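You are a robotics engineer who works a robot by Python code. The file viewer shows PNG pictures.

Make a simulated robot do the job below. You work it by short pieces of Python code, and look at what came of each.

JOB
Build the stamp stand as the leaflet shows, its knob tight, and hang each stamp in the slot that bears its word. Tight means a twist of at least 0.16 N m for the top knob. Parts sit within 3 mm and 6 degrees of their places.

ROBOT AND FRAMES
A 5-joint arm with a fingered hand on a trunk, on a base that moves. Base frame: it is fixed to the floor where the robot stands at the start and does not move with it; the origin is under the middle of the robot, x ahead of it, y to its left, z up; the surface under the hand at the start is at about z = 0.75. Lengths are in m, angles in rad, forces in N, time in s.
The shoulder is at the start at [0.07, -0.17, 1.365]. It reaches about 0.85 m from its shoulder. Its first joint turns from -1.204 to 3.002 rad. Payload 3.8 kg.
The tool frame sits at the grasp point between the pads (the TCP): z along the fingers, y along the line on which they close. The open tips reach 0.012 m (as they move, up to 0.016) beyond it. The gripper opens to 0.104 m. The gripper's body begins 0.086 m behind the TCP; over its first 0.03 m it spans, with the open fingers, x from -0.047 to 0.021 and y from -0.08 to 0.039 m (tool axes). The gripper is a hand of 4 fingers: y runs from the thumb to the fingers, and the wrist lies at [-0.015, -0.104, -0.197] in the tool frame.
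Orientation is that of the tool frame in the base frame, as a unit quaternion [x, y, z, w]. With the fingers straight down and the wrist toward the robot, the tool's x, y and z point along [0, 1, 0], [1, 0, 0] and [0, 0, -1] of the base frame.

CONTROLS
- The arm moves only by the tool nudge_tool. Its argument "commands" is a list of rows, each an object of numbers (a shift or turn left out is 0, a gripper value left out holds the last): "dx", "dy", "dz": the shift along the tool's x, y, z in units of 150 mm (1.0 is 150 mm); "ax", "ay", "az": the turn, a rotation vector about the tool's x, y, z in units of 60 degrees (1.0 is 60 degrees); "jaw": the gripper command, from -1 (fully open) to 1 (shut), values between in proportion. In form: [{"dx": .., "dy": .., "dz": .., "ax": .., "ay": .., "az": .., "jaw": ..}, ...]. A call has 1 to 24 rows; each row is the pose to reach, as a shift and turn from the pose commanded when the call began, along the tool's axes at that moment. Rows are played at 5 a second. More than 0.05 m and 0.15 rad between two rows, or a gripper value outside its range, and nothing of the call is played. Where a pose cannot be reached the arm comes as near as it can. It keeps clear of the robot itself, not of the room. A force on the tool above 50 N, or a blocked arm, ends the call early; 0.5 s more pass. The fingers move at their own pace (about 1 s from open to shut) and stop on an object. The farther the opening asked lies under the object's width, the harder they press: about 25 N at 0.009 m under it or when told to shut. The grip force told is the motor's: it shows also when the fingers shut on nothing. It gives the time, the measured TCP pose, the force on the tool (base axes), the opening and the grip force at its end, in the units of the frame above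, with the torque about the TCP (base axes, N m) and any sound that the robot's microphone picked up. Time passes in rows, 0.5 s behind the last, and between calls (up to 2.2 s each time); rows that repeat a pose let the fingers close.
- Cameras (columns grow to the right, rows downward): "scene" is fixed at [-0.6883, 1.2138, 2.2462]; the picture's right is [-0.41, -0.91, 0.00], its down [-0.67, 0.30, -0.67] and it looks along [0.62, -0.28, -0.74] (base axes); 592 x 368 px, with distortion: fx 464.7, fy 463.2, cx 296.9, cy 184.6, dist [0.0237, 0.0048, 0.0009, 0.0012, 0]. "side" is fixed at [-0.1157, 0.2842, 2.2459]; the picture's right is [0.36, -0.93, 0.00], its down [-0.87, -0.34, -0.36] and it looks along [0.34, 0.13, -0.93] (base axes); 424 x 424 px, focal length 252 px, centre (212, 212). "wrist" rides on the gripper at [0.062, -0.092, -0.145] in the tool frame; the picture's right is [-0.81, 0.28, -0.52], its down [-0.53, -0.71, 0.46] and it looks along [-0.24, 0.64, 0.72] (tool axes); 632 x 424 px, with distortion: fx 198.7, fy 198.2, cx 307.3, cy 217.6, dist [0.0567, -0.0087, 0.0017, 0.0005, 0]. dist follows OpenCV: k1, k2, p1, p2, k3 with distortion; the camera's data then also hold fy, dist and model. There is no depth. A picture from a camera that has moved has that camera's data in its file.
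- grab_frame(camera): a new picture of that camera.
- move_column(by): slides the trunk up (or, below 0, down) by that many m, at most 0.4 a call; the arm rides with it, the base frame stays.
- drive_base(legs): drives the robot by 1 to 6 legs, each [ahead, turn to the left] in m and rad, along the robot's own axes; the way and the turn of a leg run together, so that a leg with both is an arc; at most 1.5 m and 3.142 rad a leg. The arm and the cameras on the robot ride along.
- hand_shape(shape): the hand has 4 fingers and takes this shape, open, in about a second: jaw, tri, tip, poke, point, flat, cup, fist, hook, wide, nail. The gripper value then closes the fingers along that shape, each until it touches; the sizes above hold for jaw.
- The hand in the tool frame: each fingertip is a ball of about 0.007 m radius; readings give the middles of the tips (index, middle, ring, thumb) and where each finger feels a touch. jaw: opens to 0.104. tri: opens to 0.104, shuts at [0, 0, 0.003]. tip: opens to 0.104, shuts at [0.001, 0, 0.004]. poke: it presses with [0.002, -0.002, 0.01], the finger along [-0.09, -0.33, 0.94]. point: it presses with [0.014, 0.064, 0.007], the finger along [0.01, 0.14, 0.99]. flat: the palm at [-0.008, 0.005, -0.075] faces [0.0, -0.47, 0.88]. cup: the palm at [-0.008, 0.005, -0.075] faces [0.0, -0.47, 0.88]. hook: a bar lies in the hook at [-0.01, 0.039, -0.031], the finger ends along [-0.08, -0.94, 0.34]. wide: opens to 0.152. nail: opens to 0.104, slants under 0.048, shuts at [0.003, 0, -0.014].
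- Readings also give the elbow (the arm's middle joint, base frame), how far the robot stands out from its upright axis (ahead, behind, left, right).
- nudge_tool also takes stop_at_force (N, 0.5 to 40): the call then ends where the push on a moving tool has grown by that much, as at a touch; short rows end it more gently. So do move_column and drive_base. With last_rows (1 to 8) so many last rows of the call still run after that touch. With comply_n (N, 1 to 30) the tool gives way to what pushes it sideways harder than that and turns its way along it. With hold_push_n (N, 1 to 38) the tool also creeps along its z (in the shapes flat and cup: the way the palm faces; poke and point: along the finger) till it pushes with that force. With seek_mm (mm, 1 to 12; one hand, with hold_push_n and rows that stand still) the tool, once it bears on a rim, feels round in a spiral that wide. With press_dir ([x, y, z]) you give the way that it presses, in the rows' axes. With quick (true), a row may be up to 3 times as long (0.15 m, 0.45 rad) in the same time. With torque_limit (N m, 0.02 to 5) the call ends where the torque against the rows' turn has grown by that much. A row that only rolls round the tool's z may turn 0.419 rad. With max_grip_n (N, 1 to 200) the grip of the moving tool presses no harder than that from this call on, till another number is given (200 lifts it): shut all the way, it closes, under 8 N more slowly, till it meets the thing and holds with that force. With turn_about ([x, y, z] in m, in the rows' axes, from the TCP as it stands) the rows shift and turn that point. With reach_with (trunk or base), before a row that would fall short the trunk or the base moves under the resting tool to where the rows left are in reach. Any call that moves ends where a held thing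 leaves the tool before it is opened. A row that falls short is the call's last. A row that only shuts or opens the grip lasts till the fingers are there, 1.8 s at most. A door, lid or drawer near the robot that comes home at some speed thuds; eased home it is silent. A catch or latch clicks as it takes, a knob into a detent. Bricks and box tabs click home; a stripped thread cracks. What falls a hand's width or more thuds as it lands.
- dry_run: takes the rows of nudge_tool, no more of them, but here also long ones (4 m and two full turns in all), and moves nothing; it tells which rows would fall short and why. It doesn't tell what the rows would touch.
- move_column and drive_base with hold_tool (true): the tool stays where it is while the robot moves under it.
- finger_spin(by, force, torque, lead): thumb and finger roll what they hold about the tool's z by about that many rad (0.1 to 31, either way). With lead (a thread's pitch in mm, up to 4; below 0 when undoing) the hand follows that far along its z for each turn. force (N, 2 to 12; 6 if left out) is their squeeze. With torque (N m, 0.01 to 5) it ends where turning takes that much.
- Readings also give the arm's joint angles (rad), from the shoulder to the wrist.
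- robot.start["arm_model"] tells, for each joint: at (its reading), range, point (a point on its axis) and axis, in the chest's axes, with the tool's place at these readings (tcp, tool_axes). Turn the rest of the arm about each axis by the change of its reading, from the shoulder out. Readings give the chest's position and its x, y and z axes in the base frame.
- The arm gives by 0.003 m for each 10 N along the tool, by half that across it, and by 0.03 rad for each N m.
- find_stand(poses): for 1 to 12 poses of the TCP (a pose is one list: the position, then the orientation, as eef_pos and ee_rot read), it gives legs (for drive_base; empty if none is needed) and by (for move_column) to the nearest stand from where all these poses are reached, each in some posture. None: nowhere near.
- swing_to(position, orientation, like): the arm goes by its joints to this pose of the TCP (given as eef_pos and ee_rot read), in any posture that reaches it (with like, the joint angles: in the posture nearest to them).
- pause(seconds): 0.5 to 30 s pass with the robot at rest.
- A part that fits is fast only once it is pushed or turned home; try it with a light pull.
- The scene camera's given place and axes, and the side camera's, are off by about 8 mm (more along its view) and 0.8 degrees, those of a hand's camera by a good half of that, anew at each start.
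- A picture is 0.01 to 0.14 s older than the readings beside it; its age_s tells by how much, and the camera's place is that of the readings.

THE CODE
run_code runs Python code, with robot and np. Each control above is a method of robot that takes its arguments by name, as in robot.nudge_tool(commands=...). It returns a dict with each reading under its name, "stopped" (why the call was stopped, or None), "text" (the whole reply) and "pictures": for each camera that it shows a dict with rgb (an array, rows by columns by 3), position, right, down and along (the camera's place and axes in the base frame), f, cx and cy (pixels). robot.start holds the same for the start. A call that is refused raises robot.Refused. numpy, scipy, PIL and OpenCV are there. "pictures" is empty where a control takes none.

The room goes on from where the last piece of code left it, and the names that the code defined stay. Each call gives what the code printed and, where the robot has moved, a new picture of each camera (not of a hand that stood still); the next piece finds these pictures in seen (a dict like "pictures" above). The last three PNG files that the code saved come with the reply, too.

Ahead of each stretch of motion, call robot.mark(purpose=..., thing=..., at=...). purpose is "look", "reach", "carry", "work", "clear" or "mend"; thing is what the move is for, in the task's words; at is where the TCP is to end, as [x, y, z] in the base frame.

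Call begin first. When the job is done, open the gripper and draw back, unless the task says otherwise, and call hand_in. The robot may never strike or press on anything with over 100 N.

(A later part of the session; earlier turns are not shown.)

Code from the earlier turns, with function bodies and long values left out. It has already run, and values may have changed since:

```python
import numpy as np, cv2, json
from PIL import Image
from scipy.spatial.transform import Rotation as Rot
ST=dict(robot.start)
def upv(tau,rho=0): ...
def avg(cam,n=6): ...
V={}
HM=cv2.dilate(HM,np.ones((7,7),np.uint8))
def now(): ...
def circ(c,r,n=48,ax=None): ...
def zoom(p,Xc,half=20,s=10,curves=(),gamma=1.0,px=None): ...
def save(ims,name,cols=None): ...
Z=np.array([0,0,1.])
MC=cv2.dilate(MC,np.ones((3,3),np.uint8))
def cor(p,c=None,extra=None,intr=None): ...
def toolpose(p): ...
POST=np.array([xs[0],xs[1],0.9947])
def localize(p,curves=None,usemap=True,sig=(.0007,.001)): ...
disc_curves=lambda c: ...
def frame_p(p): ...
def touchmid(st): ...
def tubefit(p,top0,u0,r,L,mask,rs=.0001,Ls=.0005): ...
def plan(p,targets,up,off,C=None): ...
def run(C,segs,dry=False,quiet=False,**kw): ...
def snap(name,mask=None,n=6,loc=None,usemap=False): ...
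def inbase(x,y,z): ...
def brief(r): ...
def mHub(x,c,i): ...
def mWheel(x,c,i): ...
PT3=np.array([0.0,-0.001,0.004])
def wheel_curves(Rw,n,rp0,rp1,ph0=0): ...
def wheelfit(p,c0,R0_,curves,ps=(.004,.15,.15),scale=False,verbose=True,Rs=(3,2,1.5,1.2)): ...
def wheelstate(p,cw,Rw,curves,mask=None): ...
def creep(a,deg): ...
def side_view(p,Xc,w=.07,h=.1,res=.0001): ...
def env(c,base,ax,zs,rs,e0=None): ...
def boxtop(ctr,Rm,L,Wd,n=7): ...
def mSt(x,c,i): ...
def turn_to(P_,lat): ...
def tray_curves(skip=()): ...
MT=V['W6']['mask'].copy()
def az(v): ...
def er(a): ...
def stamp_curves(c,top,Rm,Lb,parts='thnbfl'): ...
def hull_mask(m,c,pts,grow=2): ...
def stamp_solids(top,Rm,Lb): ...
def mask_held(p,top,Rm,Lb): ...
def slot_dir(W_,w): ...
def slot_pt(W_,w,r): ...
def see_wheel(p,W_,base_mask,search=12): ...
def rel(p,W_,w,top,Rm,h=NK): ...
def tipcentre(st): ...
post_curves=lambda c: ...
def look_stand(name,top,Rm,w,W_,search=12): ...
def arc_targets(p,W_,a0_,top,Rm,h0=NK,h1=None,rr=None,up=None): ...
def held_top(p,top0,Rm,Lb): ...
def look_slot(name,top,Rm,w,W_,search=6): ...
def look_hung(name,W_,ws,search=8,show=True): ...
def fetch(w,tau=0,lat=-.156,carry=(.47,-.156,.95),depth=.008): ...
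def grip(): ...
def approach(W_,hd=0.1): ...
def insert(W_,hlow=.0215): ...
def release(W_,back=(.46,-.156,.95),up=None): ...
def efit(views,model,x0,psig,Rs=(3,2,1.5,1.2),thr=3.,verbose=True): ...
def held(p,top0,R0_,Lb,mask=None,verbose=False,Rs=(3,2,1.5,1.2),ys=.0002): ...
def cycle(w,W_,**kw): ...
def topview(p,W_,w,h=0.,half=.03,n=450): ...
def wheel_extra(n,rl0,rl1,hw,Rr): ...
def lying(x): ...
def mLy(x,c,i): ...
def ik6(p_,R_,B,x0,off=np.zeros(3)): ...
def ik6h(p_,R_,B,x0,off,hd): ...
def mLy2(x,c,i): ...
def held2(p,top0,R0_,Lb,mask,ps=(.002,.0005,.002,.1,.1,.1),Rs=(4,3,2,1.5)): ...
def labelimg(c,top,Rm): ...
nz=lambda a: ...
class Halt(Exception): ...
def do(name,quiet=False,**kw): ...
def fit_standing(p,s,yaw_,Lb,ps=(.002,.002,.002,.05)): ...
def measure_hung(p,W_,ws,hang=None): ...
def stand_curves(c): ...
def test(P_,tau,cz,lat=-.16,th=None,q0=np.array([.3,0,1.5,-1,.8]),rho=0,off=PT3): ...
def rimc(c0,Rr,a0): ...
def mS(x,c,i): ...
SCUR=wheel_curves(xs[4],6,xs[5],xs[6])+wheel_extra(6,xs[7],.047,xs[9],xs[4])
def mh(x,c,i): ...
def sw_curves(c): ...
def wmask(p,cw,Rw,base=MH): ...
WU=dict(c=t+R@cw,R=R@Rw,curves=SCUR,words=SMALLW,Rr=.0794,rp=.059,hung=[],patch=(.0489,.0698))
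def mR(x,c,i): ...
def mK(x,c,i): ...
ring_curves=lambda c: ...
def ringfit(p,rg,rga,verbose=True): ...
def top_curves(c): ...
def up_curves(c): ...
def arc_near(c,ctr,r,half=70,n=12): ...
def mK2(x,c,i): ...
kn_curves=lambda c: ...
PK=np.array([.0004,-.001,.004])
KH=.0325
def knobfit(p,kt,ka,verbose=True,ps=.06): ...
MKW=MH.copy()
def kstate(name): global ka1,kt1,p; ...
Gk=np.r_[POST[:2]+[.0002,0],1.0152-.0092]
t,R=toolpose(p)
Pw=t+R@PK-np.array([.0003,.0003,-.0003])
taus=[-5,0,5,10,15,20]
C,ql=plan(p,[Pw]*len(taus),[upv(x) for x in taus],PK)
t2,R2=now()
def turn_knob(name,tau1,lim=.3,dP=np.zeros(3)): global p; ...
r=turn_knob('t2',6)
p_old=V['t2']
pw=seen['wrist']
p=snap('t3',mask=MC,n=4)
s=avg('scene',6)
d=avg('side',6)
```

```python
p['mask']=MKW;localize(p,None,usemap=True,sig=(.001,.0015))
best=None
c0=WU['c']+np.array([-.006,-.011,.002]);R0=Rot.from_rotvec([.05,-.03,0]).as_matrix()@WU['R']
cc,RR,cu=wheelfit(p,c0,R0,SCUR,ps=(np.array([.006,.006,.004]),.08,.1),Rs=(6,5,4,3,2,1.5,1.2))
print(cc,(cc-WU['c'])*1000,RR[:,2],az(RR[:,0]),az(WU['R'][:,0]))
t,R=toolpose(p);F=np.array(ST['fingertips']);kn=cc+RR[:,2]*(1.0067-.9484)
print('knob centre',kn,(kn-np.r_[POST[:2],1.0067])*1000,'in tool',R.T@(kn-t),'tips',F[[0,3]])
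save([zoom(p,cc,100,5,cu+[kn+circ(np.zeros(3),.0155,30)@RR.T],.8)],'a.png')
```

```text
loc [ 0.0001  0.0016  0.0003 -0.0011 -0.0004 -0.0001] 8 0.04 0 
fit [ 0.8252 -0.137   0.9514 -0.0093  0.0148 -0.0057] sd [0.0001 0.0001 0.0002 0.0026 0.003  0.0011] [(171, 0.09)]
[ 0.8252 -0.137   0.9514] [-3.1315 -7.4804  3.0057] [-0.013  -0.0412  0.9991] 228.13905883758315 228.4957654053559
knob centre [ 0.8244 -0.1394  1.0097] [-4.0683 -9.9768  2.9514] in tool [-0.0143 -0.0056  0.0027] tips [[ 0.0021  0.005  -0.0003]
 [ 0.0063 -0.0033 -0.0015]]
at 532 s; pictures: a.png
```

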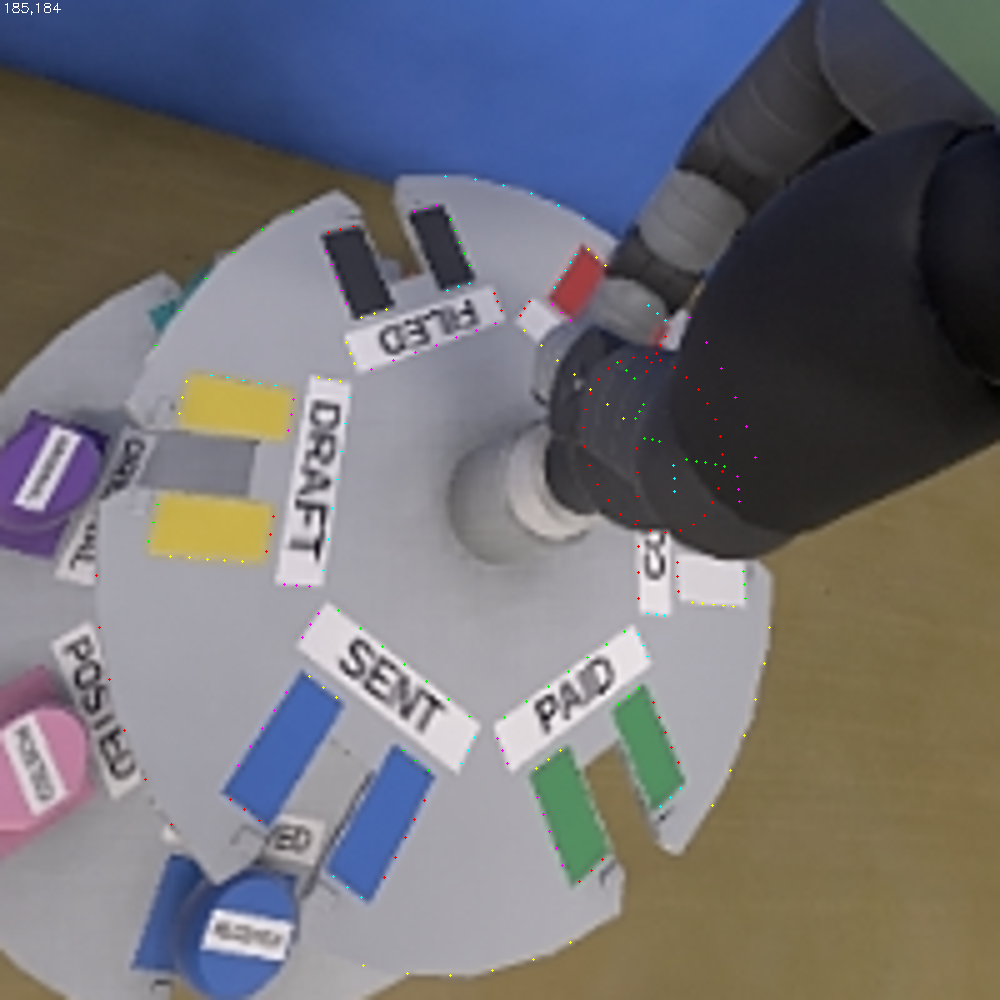

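```python
t,R=toolpose(p);Pw=t+R@PK;d=np.array([.38,.92,0]);d/=np.linalg.norm(d)
robot.mark(purpose='mend',thing='stamp stand',at=[float(v) for v in t+d*.02-Z*.003])
C,ql=plan(p,[Pw+d*.014-Z*.003,Pw+d*.02-Z*.003],R.T@Z,PK)
r=run(C,[(ql,None,.002),('wait',2,None)],max_grip_n=12)
print(r['fingertips'],r.get('touch'))
p=snap('t4',mask=MKW);localize(p,None,usemap=True,sig=(.001,.0015))
cc,RR,cu=wheelfit(p,WU['c'],WU['R'],SCUR,ps=(np.array([.004,.004,.003]),.05,.1),Rs=(5,4,3,2,1.5,1.2))
print(cc,(cc-WU['c'])*1000,RR[:,2],az(RR[:,0]))
t,R=toolpose(p);F=np.array(ST['fingertips']);kn=cc+RR[:,2]*(1.0067-.9484)
print('knob centre',kn,(kn-np.r_[POST[:2],1.0067])*1000,'in tool',R.T@(kn-t),'tips',F[[0,3]])
save([zoom(p,cc,110,4,cu+[kn+circ(np.zeros(3),.0155,30)@RR.T],.8)],'a.png')
```

```text
t=534.2 p=[0.8362, -0.111, 1.0049] F=[-0.2, 1.6, 0.1] T=[0.01, 0.0, -0.02] gap=0.0 grip=10.3 xyh=[0.1951, 0.0478, -0.026] q [ 0.677 -0.023  1.583 -1.613 -0.047] cz 1.2907 STOP: stopped in row 11: the held thing left the tool; the commanded pose is now the measured one {'stopped in row 11': 'the held thing left the tool; the commanded pose is now the measured one'}
t=534.2 p=[0.8362, -0.111, 1.0049] F=[-0.2, 1.6, 0.1] T=[0.01, 0.0, -0.02] gap=0.0 grip=10.3 xyh=[0.1951, 0.0478, -0.026] q [ 0.677 -0.023  1.583 -1.613 -0.047] cz 1.2907 STOP: stopped in row 11: the held thing left the tool; the commanded pose is now the measured one {'stopped in row 11': 'the held thing left the tool; the commanded pose is now the measured one'}
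Traceback (most recent call last):
  File "code132", line 4, in <module>
    r=run(C,[(ql,None,.002),('wait',2,None)],max_grip_n=12)
  File "code38", line 22, in run
    r=do('nudge_tool',quiet=quiet,commands=rows,**kw)
  File "code86", line 8, in do
    brief(r);raise Halt(r['stopped'])
             ^^^^^^^^^^^^^^^^^^^^^^^^
Halt: stopped in row 11: the held thing left the tool; the commanded pose is now the measured one
at 534 s; pictures: scene, wrist, side
```

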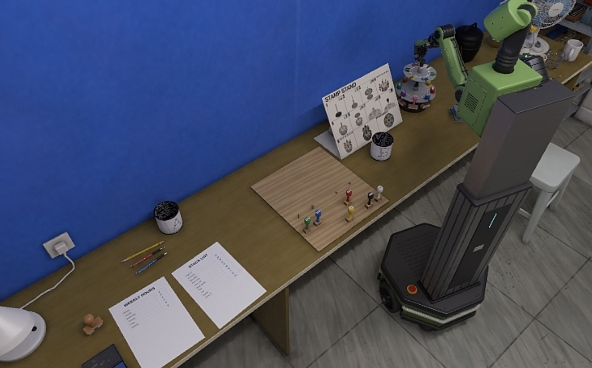

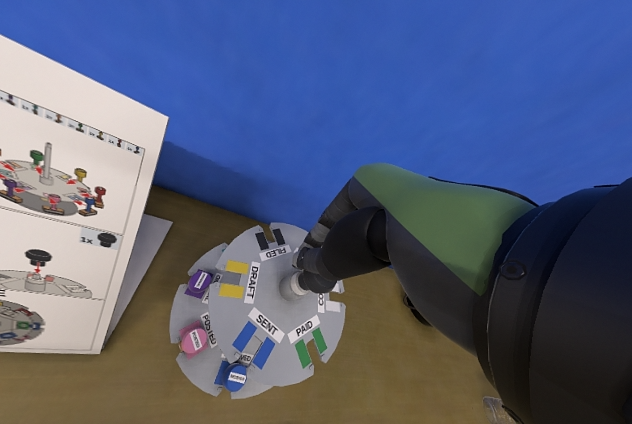

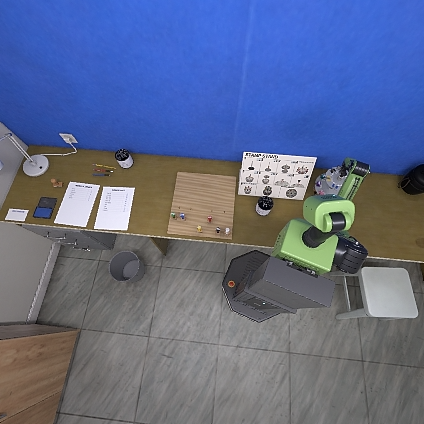

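```python
print(ST['fingertips'],ST.get('touch'))
p=snap('t4',mask=MKW);localize(p,None,usemap=True,sig=(.001,.0015))
cc,RR,cu=wheelfit(p,WU['c'],WU['R'],SCUR,ps=(np.array([.004,.004,.003]),.05,.1),Rs=(5,4,3,2,1.5,1.2))
print(cc,(cc-WU['c'])*1000,RR[:,2],az(RR[:,0]))
t,R=toolpose(p);F=np.array(ST['fingertips']);kn=cc+RR[:,2]*(1.0067-.9484)
print('knob centre',kn,(kn-np.r_[POST[:2],1.0067])*1000,'in tool',R.T@(kn-t),'tips',F[[0,3]])
s=avg('scene',6)
save([zoom(p,cc,90,4,cu+[kn+circ(np.zeros(3),.0155,30)@RR.T],.8),np.array(Image.fromarray(s['rgb'][45:125,380:460]).resize((720,720),Image.BICUBIC))],'a.png')
```

```text
[[0.0014, 0.0076, 0.005], [-0.0082, -0.0024, -0.0485], [-0.0252, -0.0068, -0.0564], [0.0028, -0.0014, 0.0032]] None
loc [-0.0005 -0.      0.001   0.0006  0.0002  0.0007] 15 0.04 0 
fit [ 0.8287 -0.1293  0.9484  0.0014  0.0034 -0.0064] sd [0.0001 0.0001 0.0001 0.0024 0.0029 0.001 ] [(175, 0.09)]
[ 0.8287 -0.1293  0.9484] [ 0.4098  0.2336 -0.0464] [ 0.0058 -0.0021  1.    ] 228.13179734917702
knob centre [ 0.829  -0.1294  1.0067] [ 0.5717  0.0163 -0.0475] in tool [-0.0174 -0.0074 -0.0007] tips [[ 0.0014  0.0076  0.005 ]
 [ 0.0028 -0.0014  0.0032]]
at 534 s; pictures: a.png
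```

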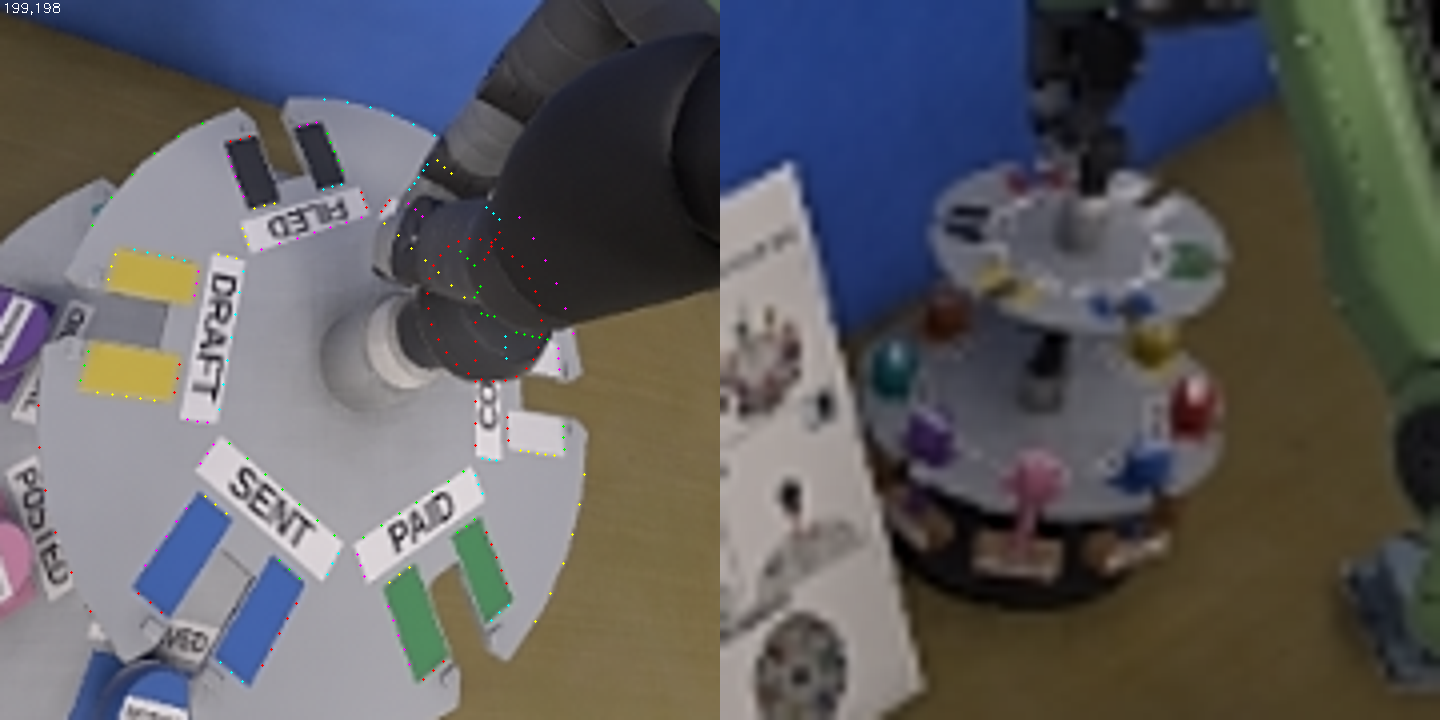

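```python
t,R=toolpose(p);Pw=t+R@PK
Gk=np.r_[.8287,-.1294,1.0152-.0088];ex=R[:,0]*[1,1,0]
robot.mark(purpose='mend',thing='top knob',at=[float(v) for v in Gk+Z*.004])
C,ql=plan(p,[Pw+ex*.004+Z*.001,Gk+ex*.022,Gk],[R.T@Z,upv(0),upv(0)],PK)
r=run(C,[(ql[:1],None,.005),(ql[1:2],.042,.003),(ql[2:],.042,.007)])
p=snap('t5',mask=MKW);localize(p,up_curves,usemap=True,sig=(.001,.0015));t,R=toolpose(p)
print('pinch-goal',(t+R@PK-Gk)*1000,R.T@Z,az(R[:,1]),r['fingertips'])
kt1,ka1,im1=knobfit(p,R.T@(np.r_[Gk[:2],1.0152]-t),R.T@Z,ps=.01);print(kt1,t+R@kt1)
save([im1],'b.png')
```

```text
t=536.8 p=[0.8283, -0.1311, 1.0088] F=[0.2, 0.3, 0.1] T=[0.02, 0.02, -0.01] gap=0.0404 grip=0.0 xyh=[0.1951, 0.0478, -0.026] q [ 0.667  0.014  1.625 -1.644  0.017] cz 1.2915  
  rows 8 tcp [ 0.8291 -0.1299  1.0115] err mm [-0.585  -0.0655  1.1426]
loc [ 0.0008  0.002   0.0004 -0.0004 -0.0009  0.0011] 8 0.17 181 0.17
pinch-goal [-1.7038 -1.6601  0.2299] [ 0.0008  0.0018 -1.    ] 357.2997535453451 [[0.0002, 0.0278, 0.0041], [-0.0083, -0.0033, -0.0471], [-0.0252, -0.0068, -0.0564], [0.0005, -0.0294, 0.0033]]
fit [-0.0003 -0.0001  0.0002 -0.0084 -0.0098] sd [0.0002 0.0002 0.0004 0.0061 0.0064] [(44, 0.16)]
[ 0.0019  0.0004 -0.0044] [ 0.8285 -0.1296  1.015 ]
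at 537 s; pictures: scene, wrist, side, b.png
```

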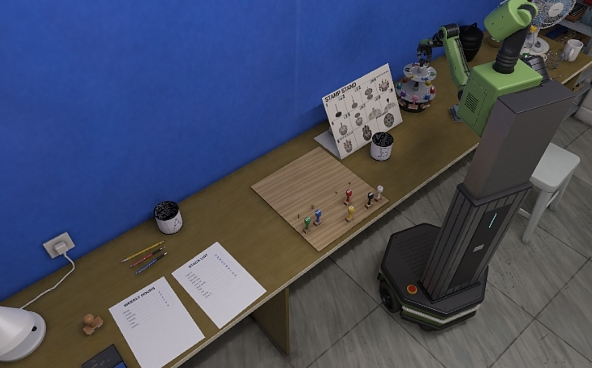

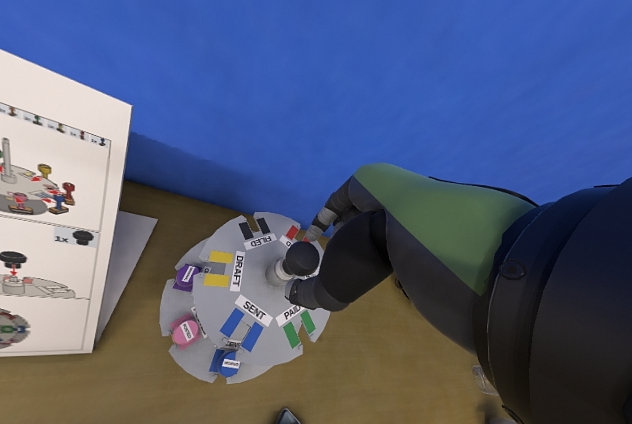

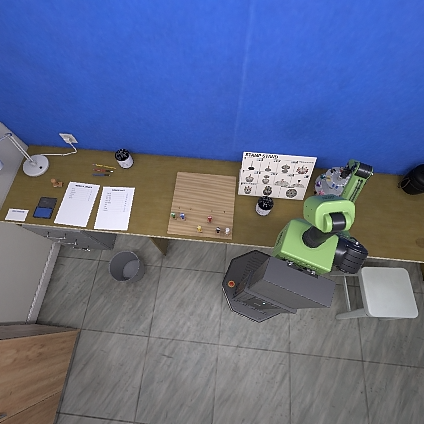

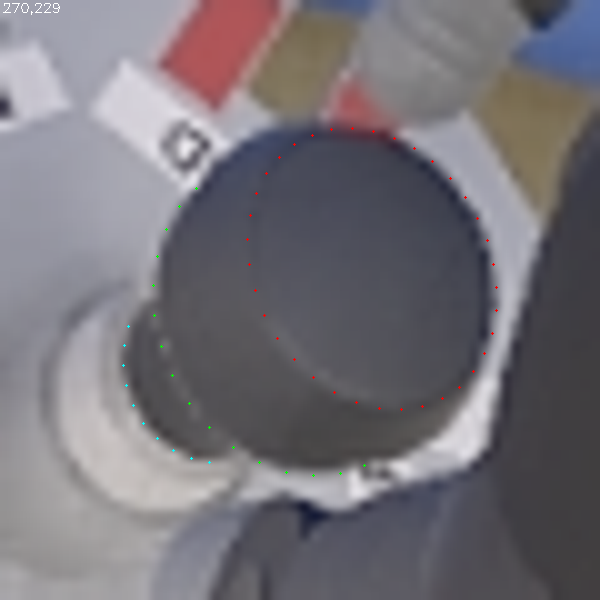

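```python
Pw=t+R@PK;goal=t+R@np.array([.0018,.0003,PK[2]])
C,ql=plan(p,[goal],R.T@Z,PK)
r=run(C,[(ql,.036,.002)])
p=snap('t6',mask=MKW);localize(p,up_curves,usemap=True,sig=(.001,.0015));t,R=toolpose(p)
kt1,ka1,im1=knobfit(p,R.T@(np.r_[Gk[:2],1.0151]-t),R.T@Z,ps=.01);print(kt1,t+R@kt1)
if abs(kt1[0]-.0005)<.0009 and abs(kt1[1]+.001)<.0012:
    robot.mark(purpose='work',thing='top knob',at=[float(v) for v in t])
    r=robot.finger_spin(by=3,force=12,torque=.19,lead=1.25)
    print(r['text'],r['stopped']);ST.update(r)
    kstate('t7')
```

```text
t=537.4 p=[0.8306, -0.1275, 1.0101] F=[0.5, -0.2, 0.8] T=[-0.01, -0.03, -0.02] gap=0.037 grip=0.0 xyh=[0.1951, 0.0478, -0.026] q [ 0.674  0.01   1.614 -1.642  0.01 ] cz 1.2915  
  rows 1 tcp [ 0.8306 -0.1282  1.0112] err mm [1.2909 1.943  0.5868]
loc [ 0.0013  0.0017  0.0001  0.0001 -0.0009 -0.0002] 7 0.17 181 0.19
fit [-0.     -0.     -0.     -0.006  -0.0159] sd [0.0002 0.0002 0.0004 0.007  0.0066] [(42, 0.15)]
[ 0.0007 -0.0011 -0.0041] [ 0.8287 -0.1293  1.0151]
clock: 552.4
eef_pos: [0.8301, -0.129, 1.011]
ee_rot: [0.722, 0.692, 0.001, 0.001]
ft_force: [1.0, 0.5, 0.5]
mean force: [1.05, 0.23, 0.51]
wrist_torque: [0.02, -0.03, 0.0]
finger_gap: 0.0311
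finger_force: 0.0
shape: tip
fingertips: [[0.0081, 0.0235, 0.0048], [-0.0081, -0.0018, -0.0508], [-0.0247, -0.0062, -0.0595], [-0.0088, -0.0224, 0.0032]]
touch: [[0.0059, 0.0181, 0.0061], -, -, -]
joint angles: [0.674, 0.01, 0.0, 1.618, 0.0, -1.644, 0.012]
elbow: [0.4905, -0.1347, 1.0424]
trunk travel left (down, up): [-0.743, 0.197]
robot x, y, heading: [0.1951, 0.0478, -0.028]
stands out: [0.691, 0.272, 0.309, 0.309]
chest position: [0.1917, 0.0468, 1.2915]
chest axes: [[0.9997, -0.0254, -0.0002], [0.0254, 0.9997, 0.0003], [0.0002, -0.0003, 1.0]]
fingers rolled: 2.985
strokes: 6 None
loc [ 0.0002  0.0005 -0.0006 -0.002  -0.0018 -0.0011] 8 0.06 110 0.78
fit [ 0.0002  0.0005 -0.0037  0.0287  0.0169] sd [0.0002 0.0003 0.0004 0.0106 0.012 ] [(33, 0.39)]
knob bottom-post [ 0.318   0.7458 -7.6382] top [ 1.2267  0.1591 24.8438] [ 0.028  -0.0181  0.9994] [ 0.0008 -0.0004 -0.0078]
at 552 s; pictures: scene, wrist, side, b.png
```

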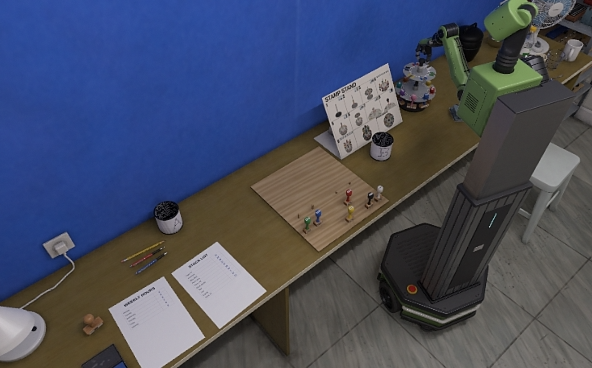

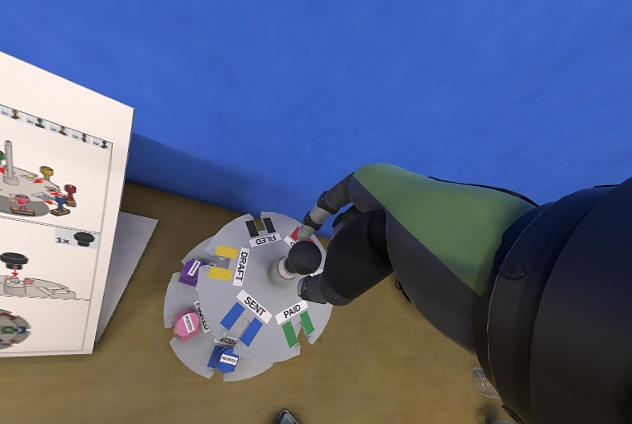

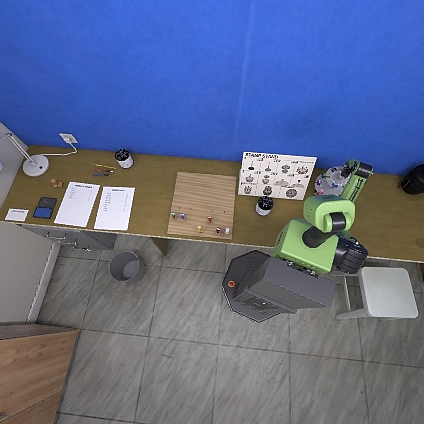

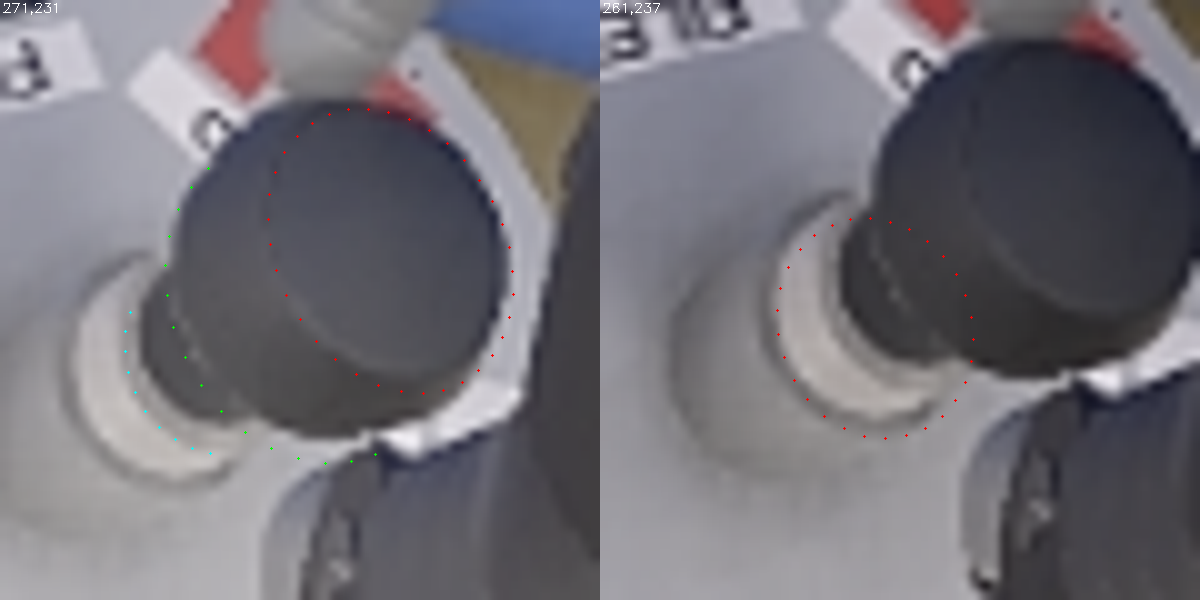

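```python
def standfit(name,verbose=True,show=True):
    p=V[name];p['ext']=None;localize(p,None,usemap=True,sig=(.001,.0015))
    best=None
    cc,RR,cu=wheelfit(p,WU['c'],WU['R'],SCUR,ps=(np.array([.005,.005,.002]),.05,.15),Rs=(6,5,4,3,2,1.5,1.2))
    print('upper wheel',cc,(cc-np.r_[POST[:2],.9484])*1000,RR[:,2],az(RR[:,0]))
    c=cor(p)
    def m(x,c,i):
        top=x[:3];return [circ(top,.0127,36),arc_near(c,top-Z*.0139,.0149,80,16),arc_near(c,top-Z*KH,.0093,55,10)]
    xk_=efit([dict(p,mask=MKO)],m,[cc[0],cc[1],1.015],[.0005,.0005,.002],Rs=(2,1.5,1.2,1),thr=2)
    def m2(x,c,i):
        top=x[:3];return [arc_near(c,top,.011,70,14),arc_near(c,top-Z*.008,.011,70,14)]
    xr_=efit([dict(p,mask=MKO)],m2,[xk_[0],xk_[1],.980],[.0001,.0001,.002],Rs=(1.5,1.2,1),thr=1)
    if show: save([zoom(p,cc,100,4,cu,.8),zoom(p,xk_-Z*.015,40,10,m(xk_,c,0)+m2(xr_,c,0),.7)],'a.png')
    return cc,RR,xk_,xr_
MKO=np.zeros_like(MT);MKO[:, 324:]=1;MKO[276:,296:]=1;MKO[:242,296:]=1
_=standfit('t6',show=False);cc,RR,xk_,xr_=standfit('t7')
s=avg('scene',6)
save([np.array(Image.fromarray(s['rgb'][45:125,380:460]).resize((720,720),Image.BICUBIC))],'b.png')
```

```text
loc [ 0.0007  0.0012  0.0002 -0.0005  0.0004 -0.0007] 7 0.04 0 
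fit [ 0.8285 -0.1292  0.9484  0.001   0.0022 -0.0068] sd [0.0001 0.0001 0.0002 0.0032 0.0029 0.0011] [(180, 0.11)]
upper wheel [ 0.8285 -0.1292  0.9484] [0.0485 0.1559 0.0366] [ 0.0047 -0.0016  1.    ] 228.1078193901119
fit [ 0.8289 -0.1291  1.0151] sd [0.0003 0.0002 0.0005] [(57, 0.29)]
fit [ 0.8289 -0.1292  0.9795] sd [0.0001 0.0001 0.0003] [(28, 0.36)]
loc [ 0.0002  0.0009 -0.0008 -0.0017 -0.0011  0.0001] 8 0.06 0 
fit [ 0.833  -0.1307  0.9485  0.0019  0.0007 -0.0769] sd [0.0001 0.0001 0.0002 0.0032 0.0029 0.0011] [(178, 0.09)]
upper wheel [ 0.833  -0.1307  0.9485] [ 4.5367 -1.2902  0.117 ] [ 0.0031 -0.0027  1.    ] 224.091722548907
fit [ 0.8331 -0.1309  1.0152] sd [0.0003 0.0002 0.0005] [(53, 0.21)]
fit [ 0.8331 -0.1309  0.9805] sd [0.0001 0.0001 0.0003] [(28, 0.38)]
at 552 s; pictures: a.png, b.png
```

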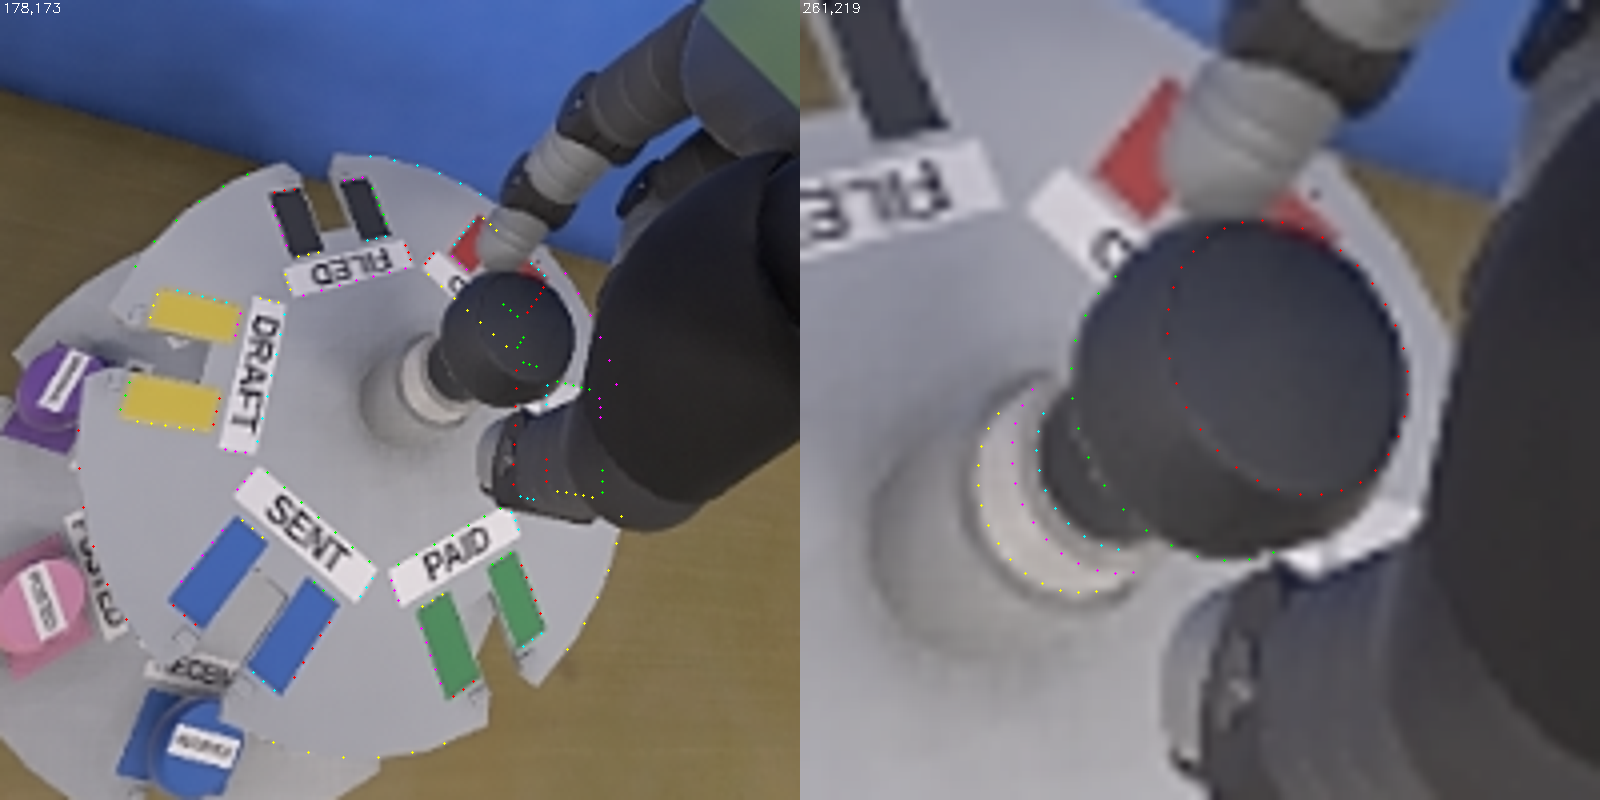

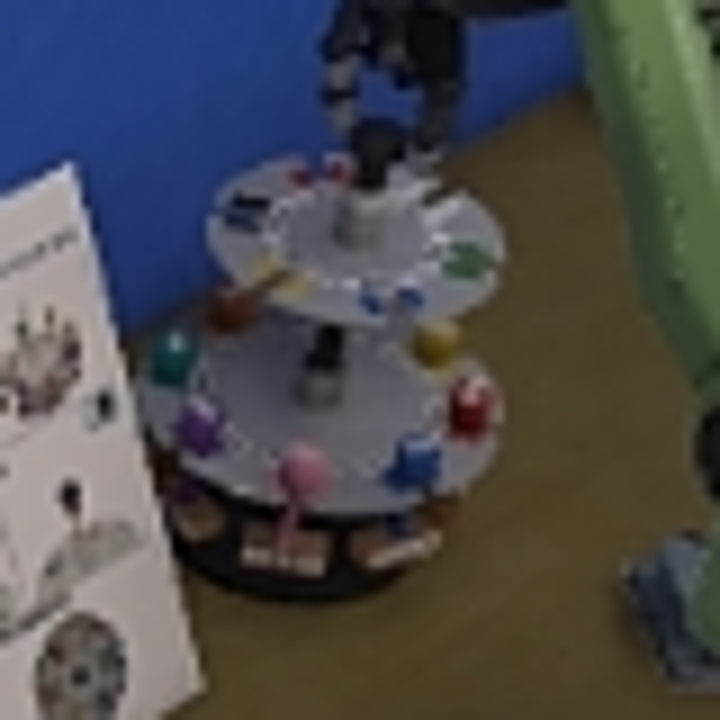

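```python
ks=['k6','n0','n9','r6','r8','r9','s5','s6']
for k in ['n0','n9']:
    V[k]['ext']=None;localize(V[k],None,usemap=True,sig=(.001,.0015))
ims=[]
for k in ks:
    p_=V[k];c=cor(p_);d=np.linalg.norm(c['position']-POST);h=int(round(.016/d*200*1.15))
    im=zoom(p_,POST-Z*.012,h,int(np.ceil(220/h)),[arc_near(c,np.r_[POST[:2],.980],.005,90,9),arc_near(c,np.r_[POST[:2],.9827],.005,90,9),circ(POST,.004,12)],.8)
    ims.append(cv2.resize(im,(440,440)))
save(ims,'a.png',4)
```

```text
loc [ 0.0003  0.0012 -0.0001 -0.0012 -0.0007  0.0006] 45 0.02 0 
loc [ 0.0004  0.0005 -0.     -0.0001 -0.0008  0.0013] 55 0.03 0
at 552 s; pictures: a.png
```

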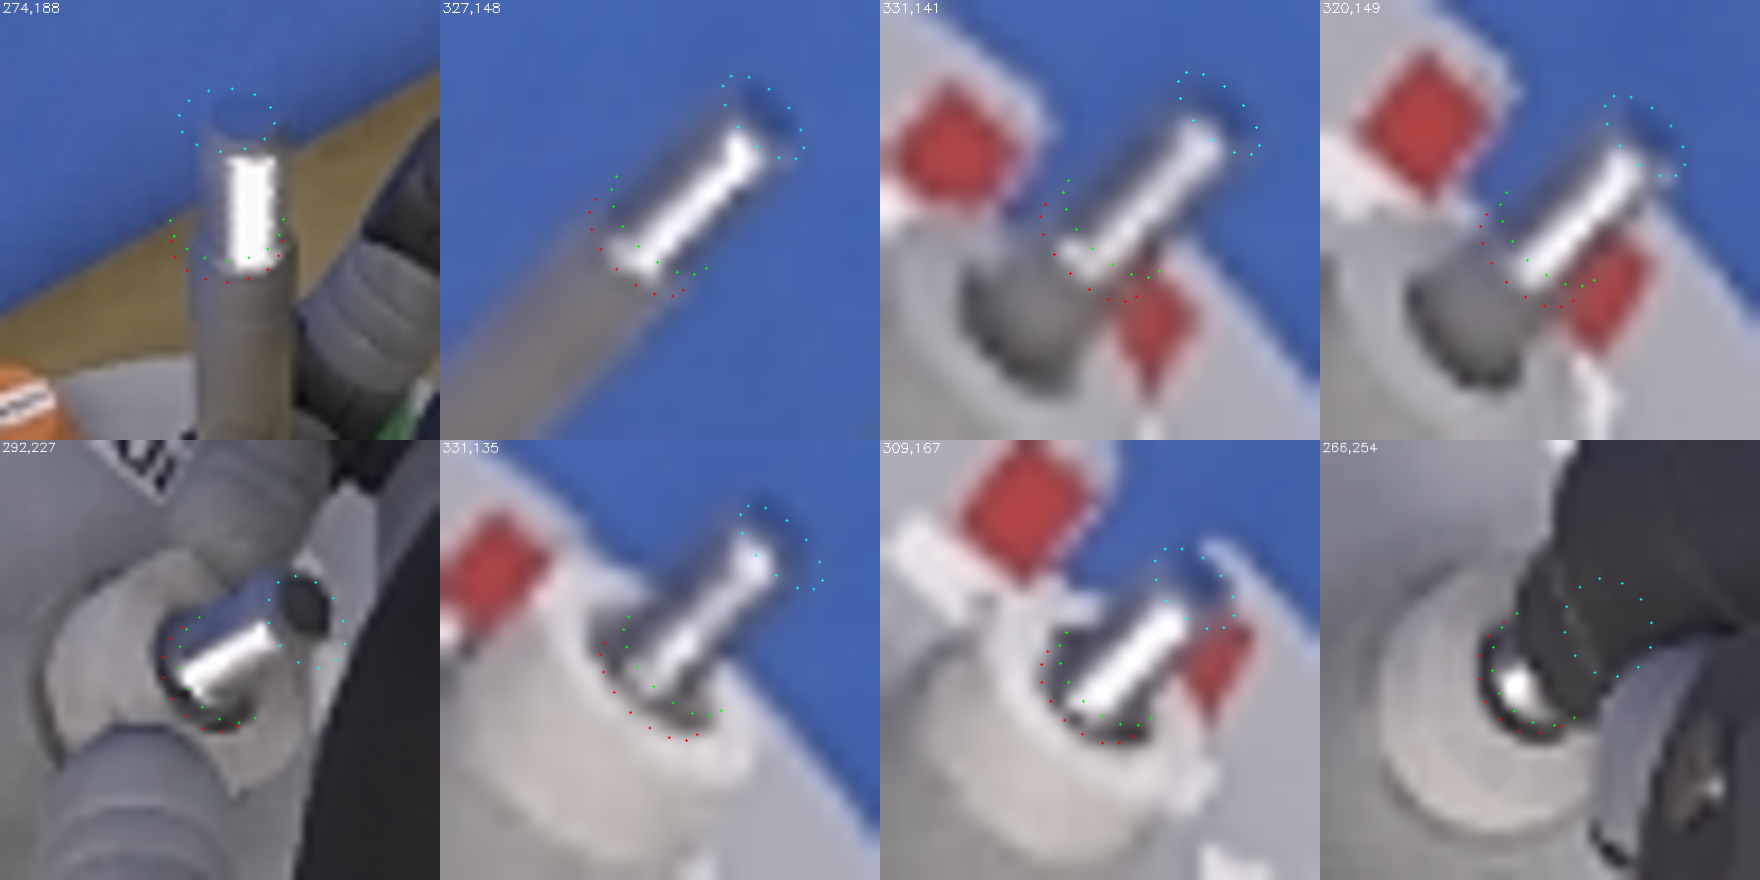

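```python
p=V['t7'];POST0=POST.copy();POST[:2]=[.8331,-.1308];WU['c']=np.r_[POST[:2],.9484];WU['R']=RR.copy()
t,R=toolpose(p);Gk=np.r_[POST[:2],1.0152-.0105]
robot.mark(purpose='work',thing='top knob',at=[float(v) for v in Gk+Z*.004])
C,ql=plan(p,[Gk+Z*.012,Gk+Z*.034],[upv(-3),upv(-12)],PT3)
r=run(C,[(ql,.05,.012)])
r=do('hand_shape',shape='tri')
p=snap('u1',mask=HM);localize(p,up_curves,usemap=True,sig=(.001,.0015))
C,ql=plan(p,[Gk],upv(-12),PT3)
r=run(C,[(ql,.044,.008)])
p=snap('u2',mask=MKW);localize(p,up_curves,usemap=True,sig=(.001,.0015));t,R=toolpose(p)
print('pinch-goal',(t+R@PT3-Gk)*1000,R.T@Z,az(R[:,1]),r['fingertips'])
kt1,ka1,im1=knobfit(p,R.T@(np.r_[Gk[:2],1.0152]-t),R.T@Z,ps=.01);print(kt1-ka1*.0105,t+R@kt1)
save([im1],'b.png')
```

```text
t=553.6 p=[0.8343, -0.1284, 1.0422] F=[0.3, -0.4, 0.4] T=[-0.05, 0.02, -0.04] gap=0.0483 grip=0.0 xyh=[0.195, 0.0478, -0.026] q [ 0.733 -0.014  1.628 -1.691 -0.356] cz 1.2915  
  rows 4 tcp [ 0.8347 -0.1282  1.0439] err mm [0.8708 1.5415 1.2644]
t=554.5 p=[0.8343, -0.1282, 1.0419] F=[0.3, 1.0, 0.2] T=[0.03, -0.01, 0.0] gap=0.1017 grip=0.0 xyh=[0.1951, 0.0478, -0.026] q [ 0.731 -0.014  1.628 -1.691 -0.356] cz 1.2915  
loc [ 0.0006  0.0019  0.0004  0.0001 -0.002  -0.0002] 15 0.05 213 0.12
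t=556.2 p=[0.834, -0.1276, 1.0071] F=[-0.7, 1.2, -0.2] T=[-0.02, -0.01, 0.01] gap=0.0428 grip=0.0 xyh=[0.1951, 0.0478, -0.026] q [ 0.667 -0.014  1.609 -1.599 -0.365] cz 1.2915  
  rows 5 tcp [ 0.8335 -0.1285  1.0075] err mm [-0.3591  1.2234 -1.1388]
loc [ 0.0021  0.0006  0.0004  0.0018 -0.0013 -0.0012] 12 0.07 189 0.11
pinch-goal [ 0.7102 -0.2114 -0.1625] [-0.2124  0.0013 -0.9772] 15.782257461940054 [[0.009, 0.0279, 0.0035], [-0.0091, 0.0294, 0.0043], [-0.0249, -0.0069, -0.0562], [0.0006, -0.0283, 0.0035]]
fit [-0.0004  0.      0.0002 -0.0051  0.0068] sd [0.0002 0.0002 0.0004 0.007  0.0064] [(38, 0.24)]
[ 0.     -0.0016  0.004 ] [ 0.8332 -0.1312  1.015 ]
at 556 s; pictures: scene, wrist, side, b.png
```

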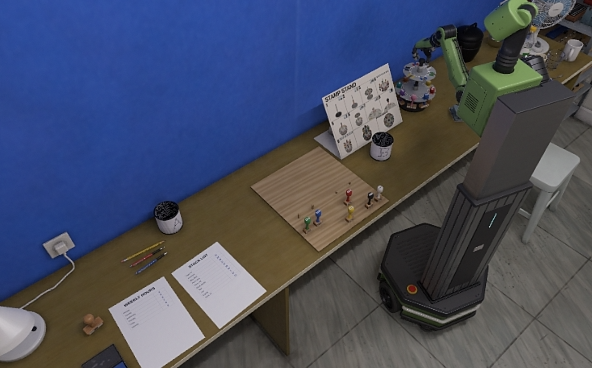

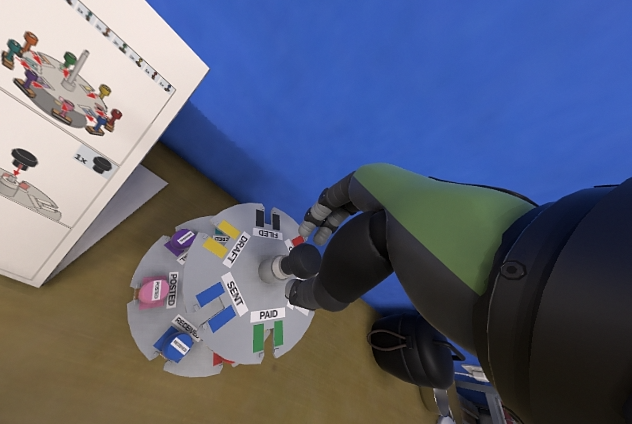

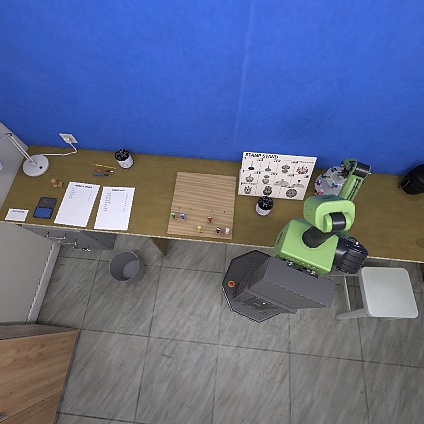

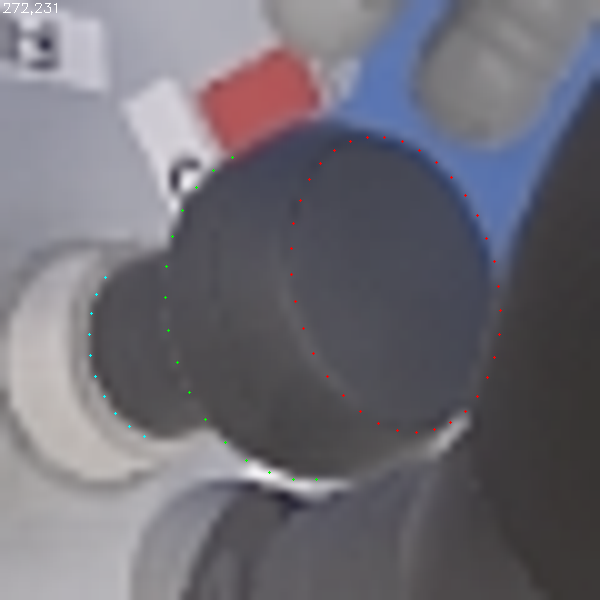

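```python
C=frame_p(p)
r=run(C,[('wait',4,'shut')],max_grip_n=14);print(r['fingertips'],r.get('touch'))
def lean(name,tau1,dP=np.zeros(3),fs=5,rs=.045,**kw):
    global p
    p=snap(name,mask=MKW,n=3);localize(p,None,usemap=True,sig=(.001,.0015));t,R=toolpose(p)
    cc,RR,cu=wheelfit(p,WU['c'],WU['R'],SCUR,ps=(np.array([.005,.005,.002]),.05,.15),Rs=(4,3,2,1.5,1.2),verbose=False)
    kn=cc+RR[:,2]*(1.0047-.9484)
    tau0=np.degrees(np.arcsin((R.T@Z)[0]));print('wheel',(cc-WU['c'])*1000,RR[:2,2],round(az(RR[:,0]),1),'knob in tool',R.T@(kn-t),'tau',tau0,'yaw',az(R[:,1]))
    if tau1 is None: return
    taus=np.linspace(tau0,tau1,4)[1:];Pw=t+R@PT3
    C,ql=plan(p,[Pw+R@dP*(i+1)/3 for i in range(3)],[upv(x) for x in taus],PT3)
    r=run(C,[(ql,None,.01,rs),('wait',2,None)],stop_at_force=fs,**kw)
    print(r['fingertips'],r.get('touch'))
    t2,R2=now();print('tau',np.degrees(np.arcsin((R2.T@Z)[0])),'yaw',az(R2[:,1]),'F tool',R2.T@np.array(r.get('mean force',r['ft_force'])));return r
T=r.get('touch',[None]*4)
if T[0] is not None and T[1] is not None and T[3] is not None: r=lean('u3',-3)
```

```text
t=558.1 p=[0.8339, -0.1276, 1.0071] F=[-0.5, -0.3, -0.5] Fm=[0.43, 0.18, -0.25] T=[0.03, 0.03, 0.04] gap=0.0239 grip=10.2 xyh=[0.1951, 0.0478, -0.026] touch=[[0.0066, 0.012, 0.0038], [-0.007, 0.0146, 0.0048], None, [-0.0003, -0.0157, 0.0019]] q [ 0.667 -0.014  1.609 -1.599 -0.365] cz 1.2915  
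  rows 4 tcp [ 0.8334 -0.1284  1.0076] err mm [-1.1507  1.529  -0.8756]
[[0.009, 0.0171, 0.0041], [-0.0085, 0.0194, 0.0038], [-0.0249, -0.0054, -0.0633], [-0.0001, -0.0211, 0.0029]] [[0.0066, 0.012, 0.0038], [-0.007, 0.0146, 0.0048], None, [-0.0003, -0.0157, 0.0019]]
loc [0.0014 0.0004 0.0002 0.     0.0005 0.0001] 12 0.05 0 
wheel [-0.4977  0.2633  0.0085] [ 0.0029 -0.0021] 223.9 knob in tool [ 0.0001 -0.0014  0.0036] tau -12.316608910445241 yaw 15.64235957903072
t=560.4 p=[0.8351, -0.1276, 1.0063] F=[-1.0, -0.9, -0.4] Fm=[-1.31, 0.0, -0.12] T=[0.01, 0.01, 0.25] gap=0.0227 grip=14.0 xyh=[0.1951, 0.0478, -0.026] touch=[[0.0074, 0.012, 0.0021], [-0.0083, 0.0152, 0.0041], None, [-0.002, -0.0162, 0.0016]] q [ 0.681  0.003  1.588 -1.621 -0.084] cz 1.2915  
  rows 9 tcp [ 0.8352 -0.1278  1.0069] err mm [ 0.9852  2.6965 -1.474 ]
[[0.0093, 0.0144, 0.0048], [-0.0085, 0.0185, 0.0036], [-0.0249, -0.0038, -0.065], [-0.0038, -0.0209, 0.0023]] [[0.0074, 0.012, 0.0021], [-0.0083, 0.0152, 0.0041], None, [-0.002, -0.0162, 0.0016]]
tau -2.960883486381654 yaw 2.336833273466406 F tool [ 0.0596 -1.3088  0.1178]
at 560 s; pictures: scene, wrist, side
```

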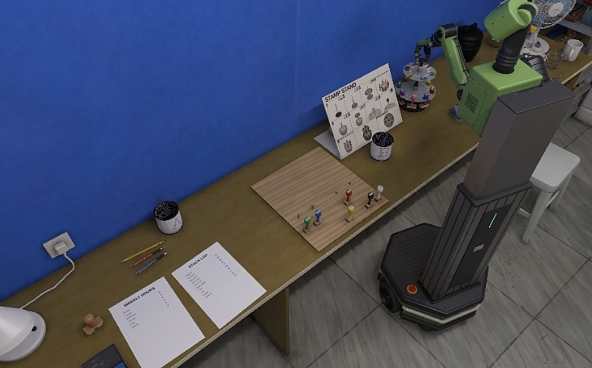

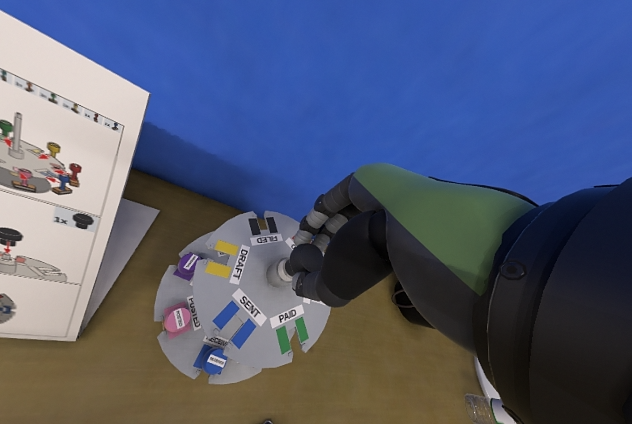

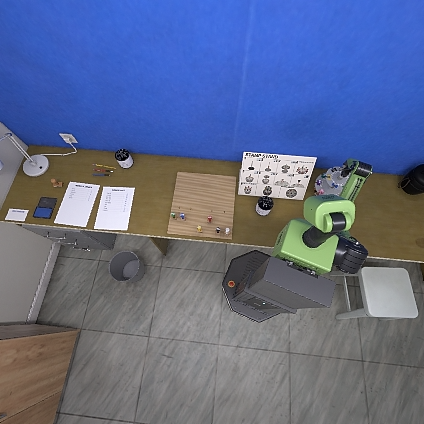

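```python
r=robot.pause(seconds=.5);ST.update(r);print(r['wrist_torque'],r.get('mean force'),r['fingertips'],r.get('touch'),r['finger_force'],r.get('heard'))
lean('u4',None)
cc,RR,xk_,xr_=standfit('u4')
```

```text
[-0.04, 0.02, 0.26] [-2.31, -0.64, -0.04] [[0.009, 0.0151, 0.0037], [-0.0085, 0.0185, 0.0036], [-0.0249, -0.0038, -0.065], [-0.0031, -0.0209, 0.0028]] [[0.0072, 0.0121, 0.0029], [-0.0076, 0.0149, 0.0027], None, [-0.0019, -0.0159, 0.002]] 13.8 None
loc [ 0.0009  0.0011 -0.0005 -0.0006  0.0001 -0.0006] 7 0.04 0 
wheel [ 0.063   0.4266 -0.076 ] [ 0.006  -0.0034] 224.1 knob in tool [-0.0012 -0.0011  0.0027] tau -3.025364734711846 yaw 2.3705593731714663
loc [ 0.0009  0.0011 -0.0005 -0.0006  0.0001 -0.0006] 7 0.04 0 
fit [ 0.8332 -0.1304  0.9483  0.0007  0.0029 -0.0003] sd [0.0001 0.0001 0.0001 0.0028 0.0028 0.0011] [(182, 0.09)]
upper wheel [ 0.8332 -0.1304  0.9483] [ 0.063   0.4266 -0.0761] [ 0.006  -0.0034  1.    ] 224.07648369915194
fit [ 0.8337 -0.1304  1.0144] sd [0.0003 0.0002 0.0004] [(55, 0.35)]
fit [ 0.8337 -0.1305  0.9799] sd [0.0001 0.0001 0.0003] [(27, 0.33)]
at 561 s; pictures: scene, wrist, side, a.png
```

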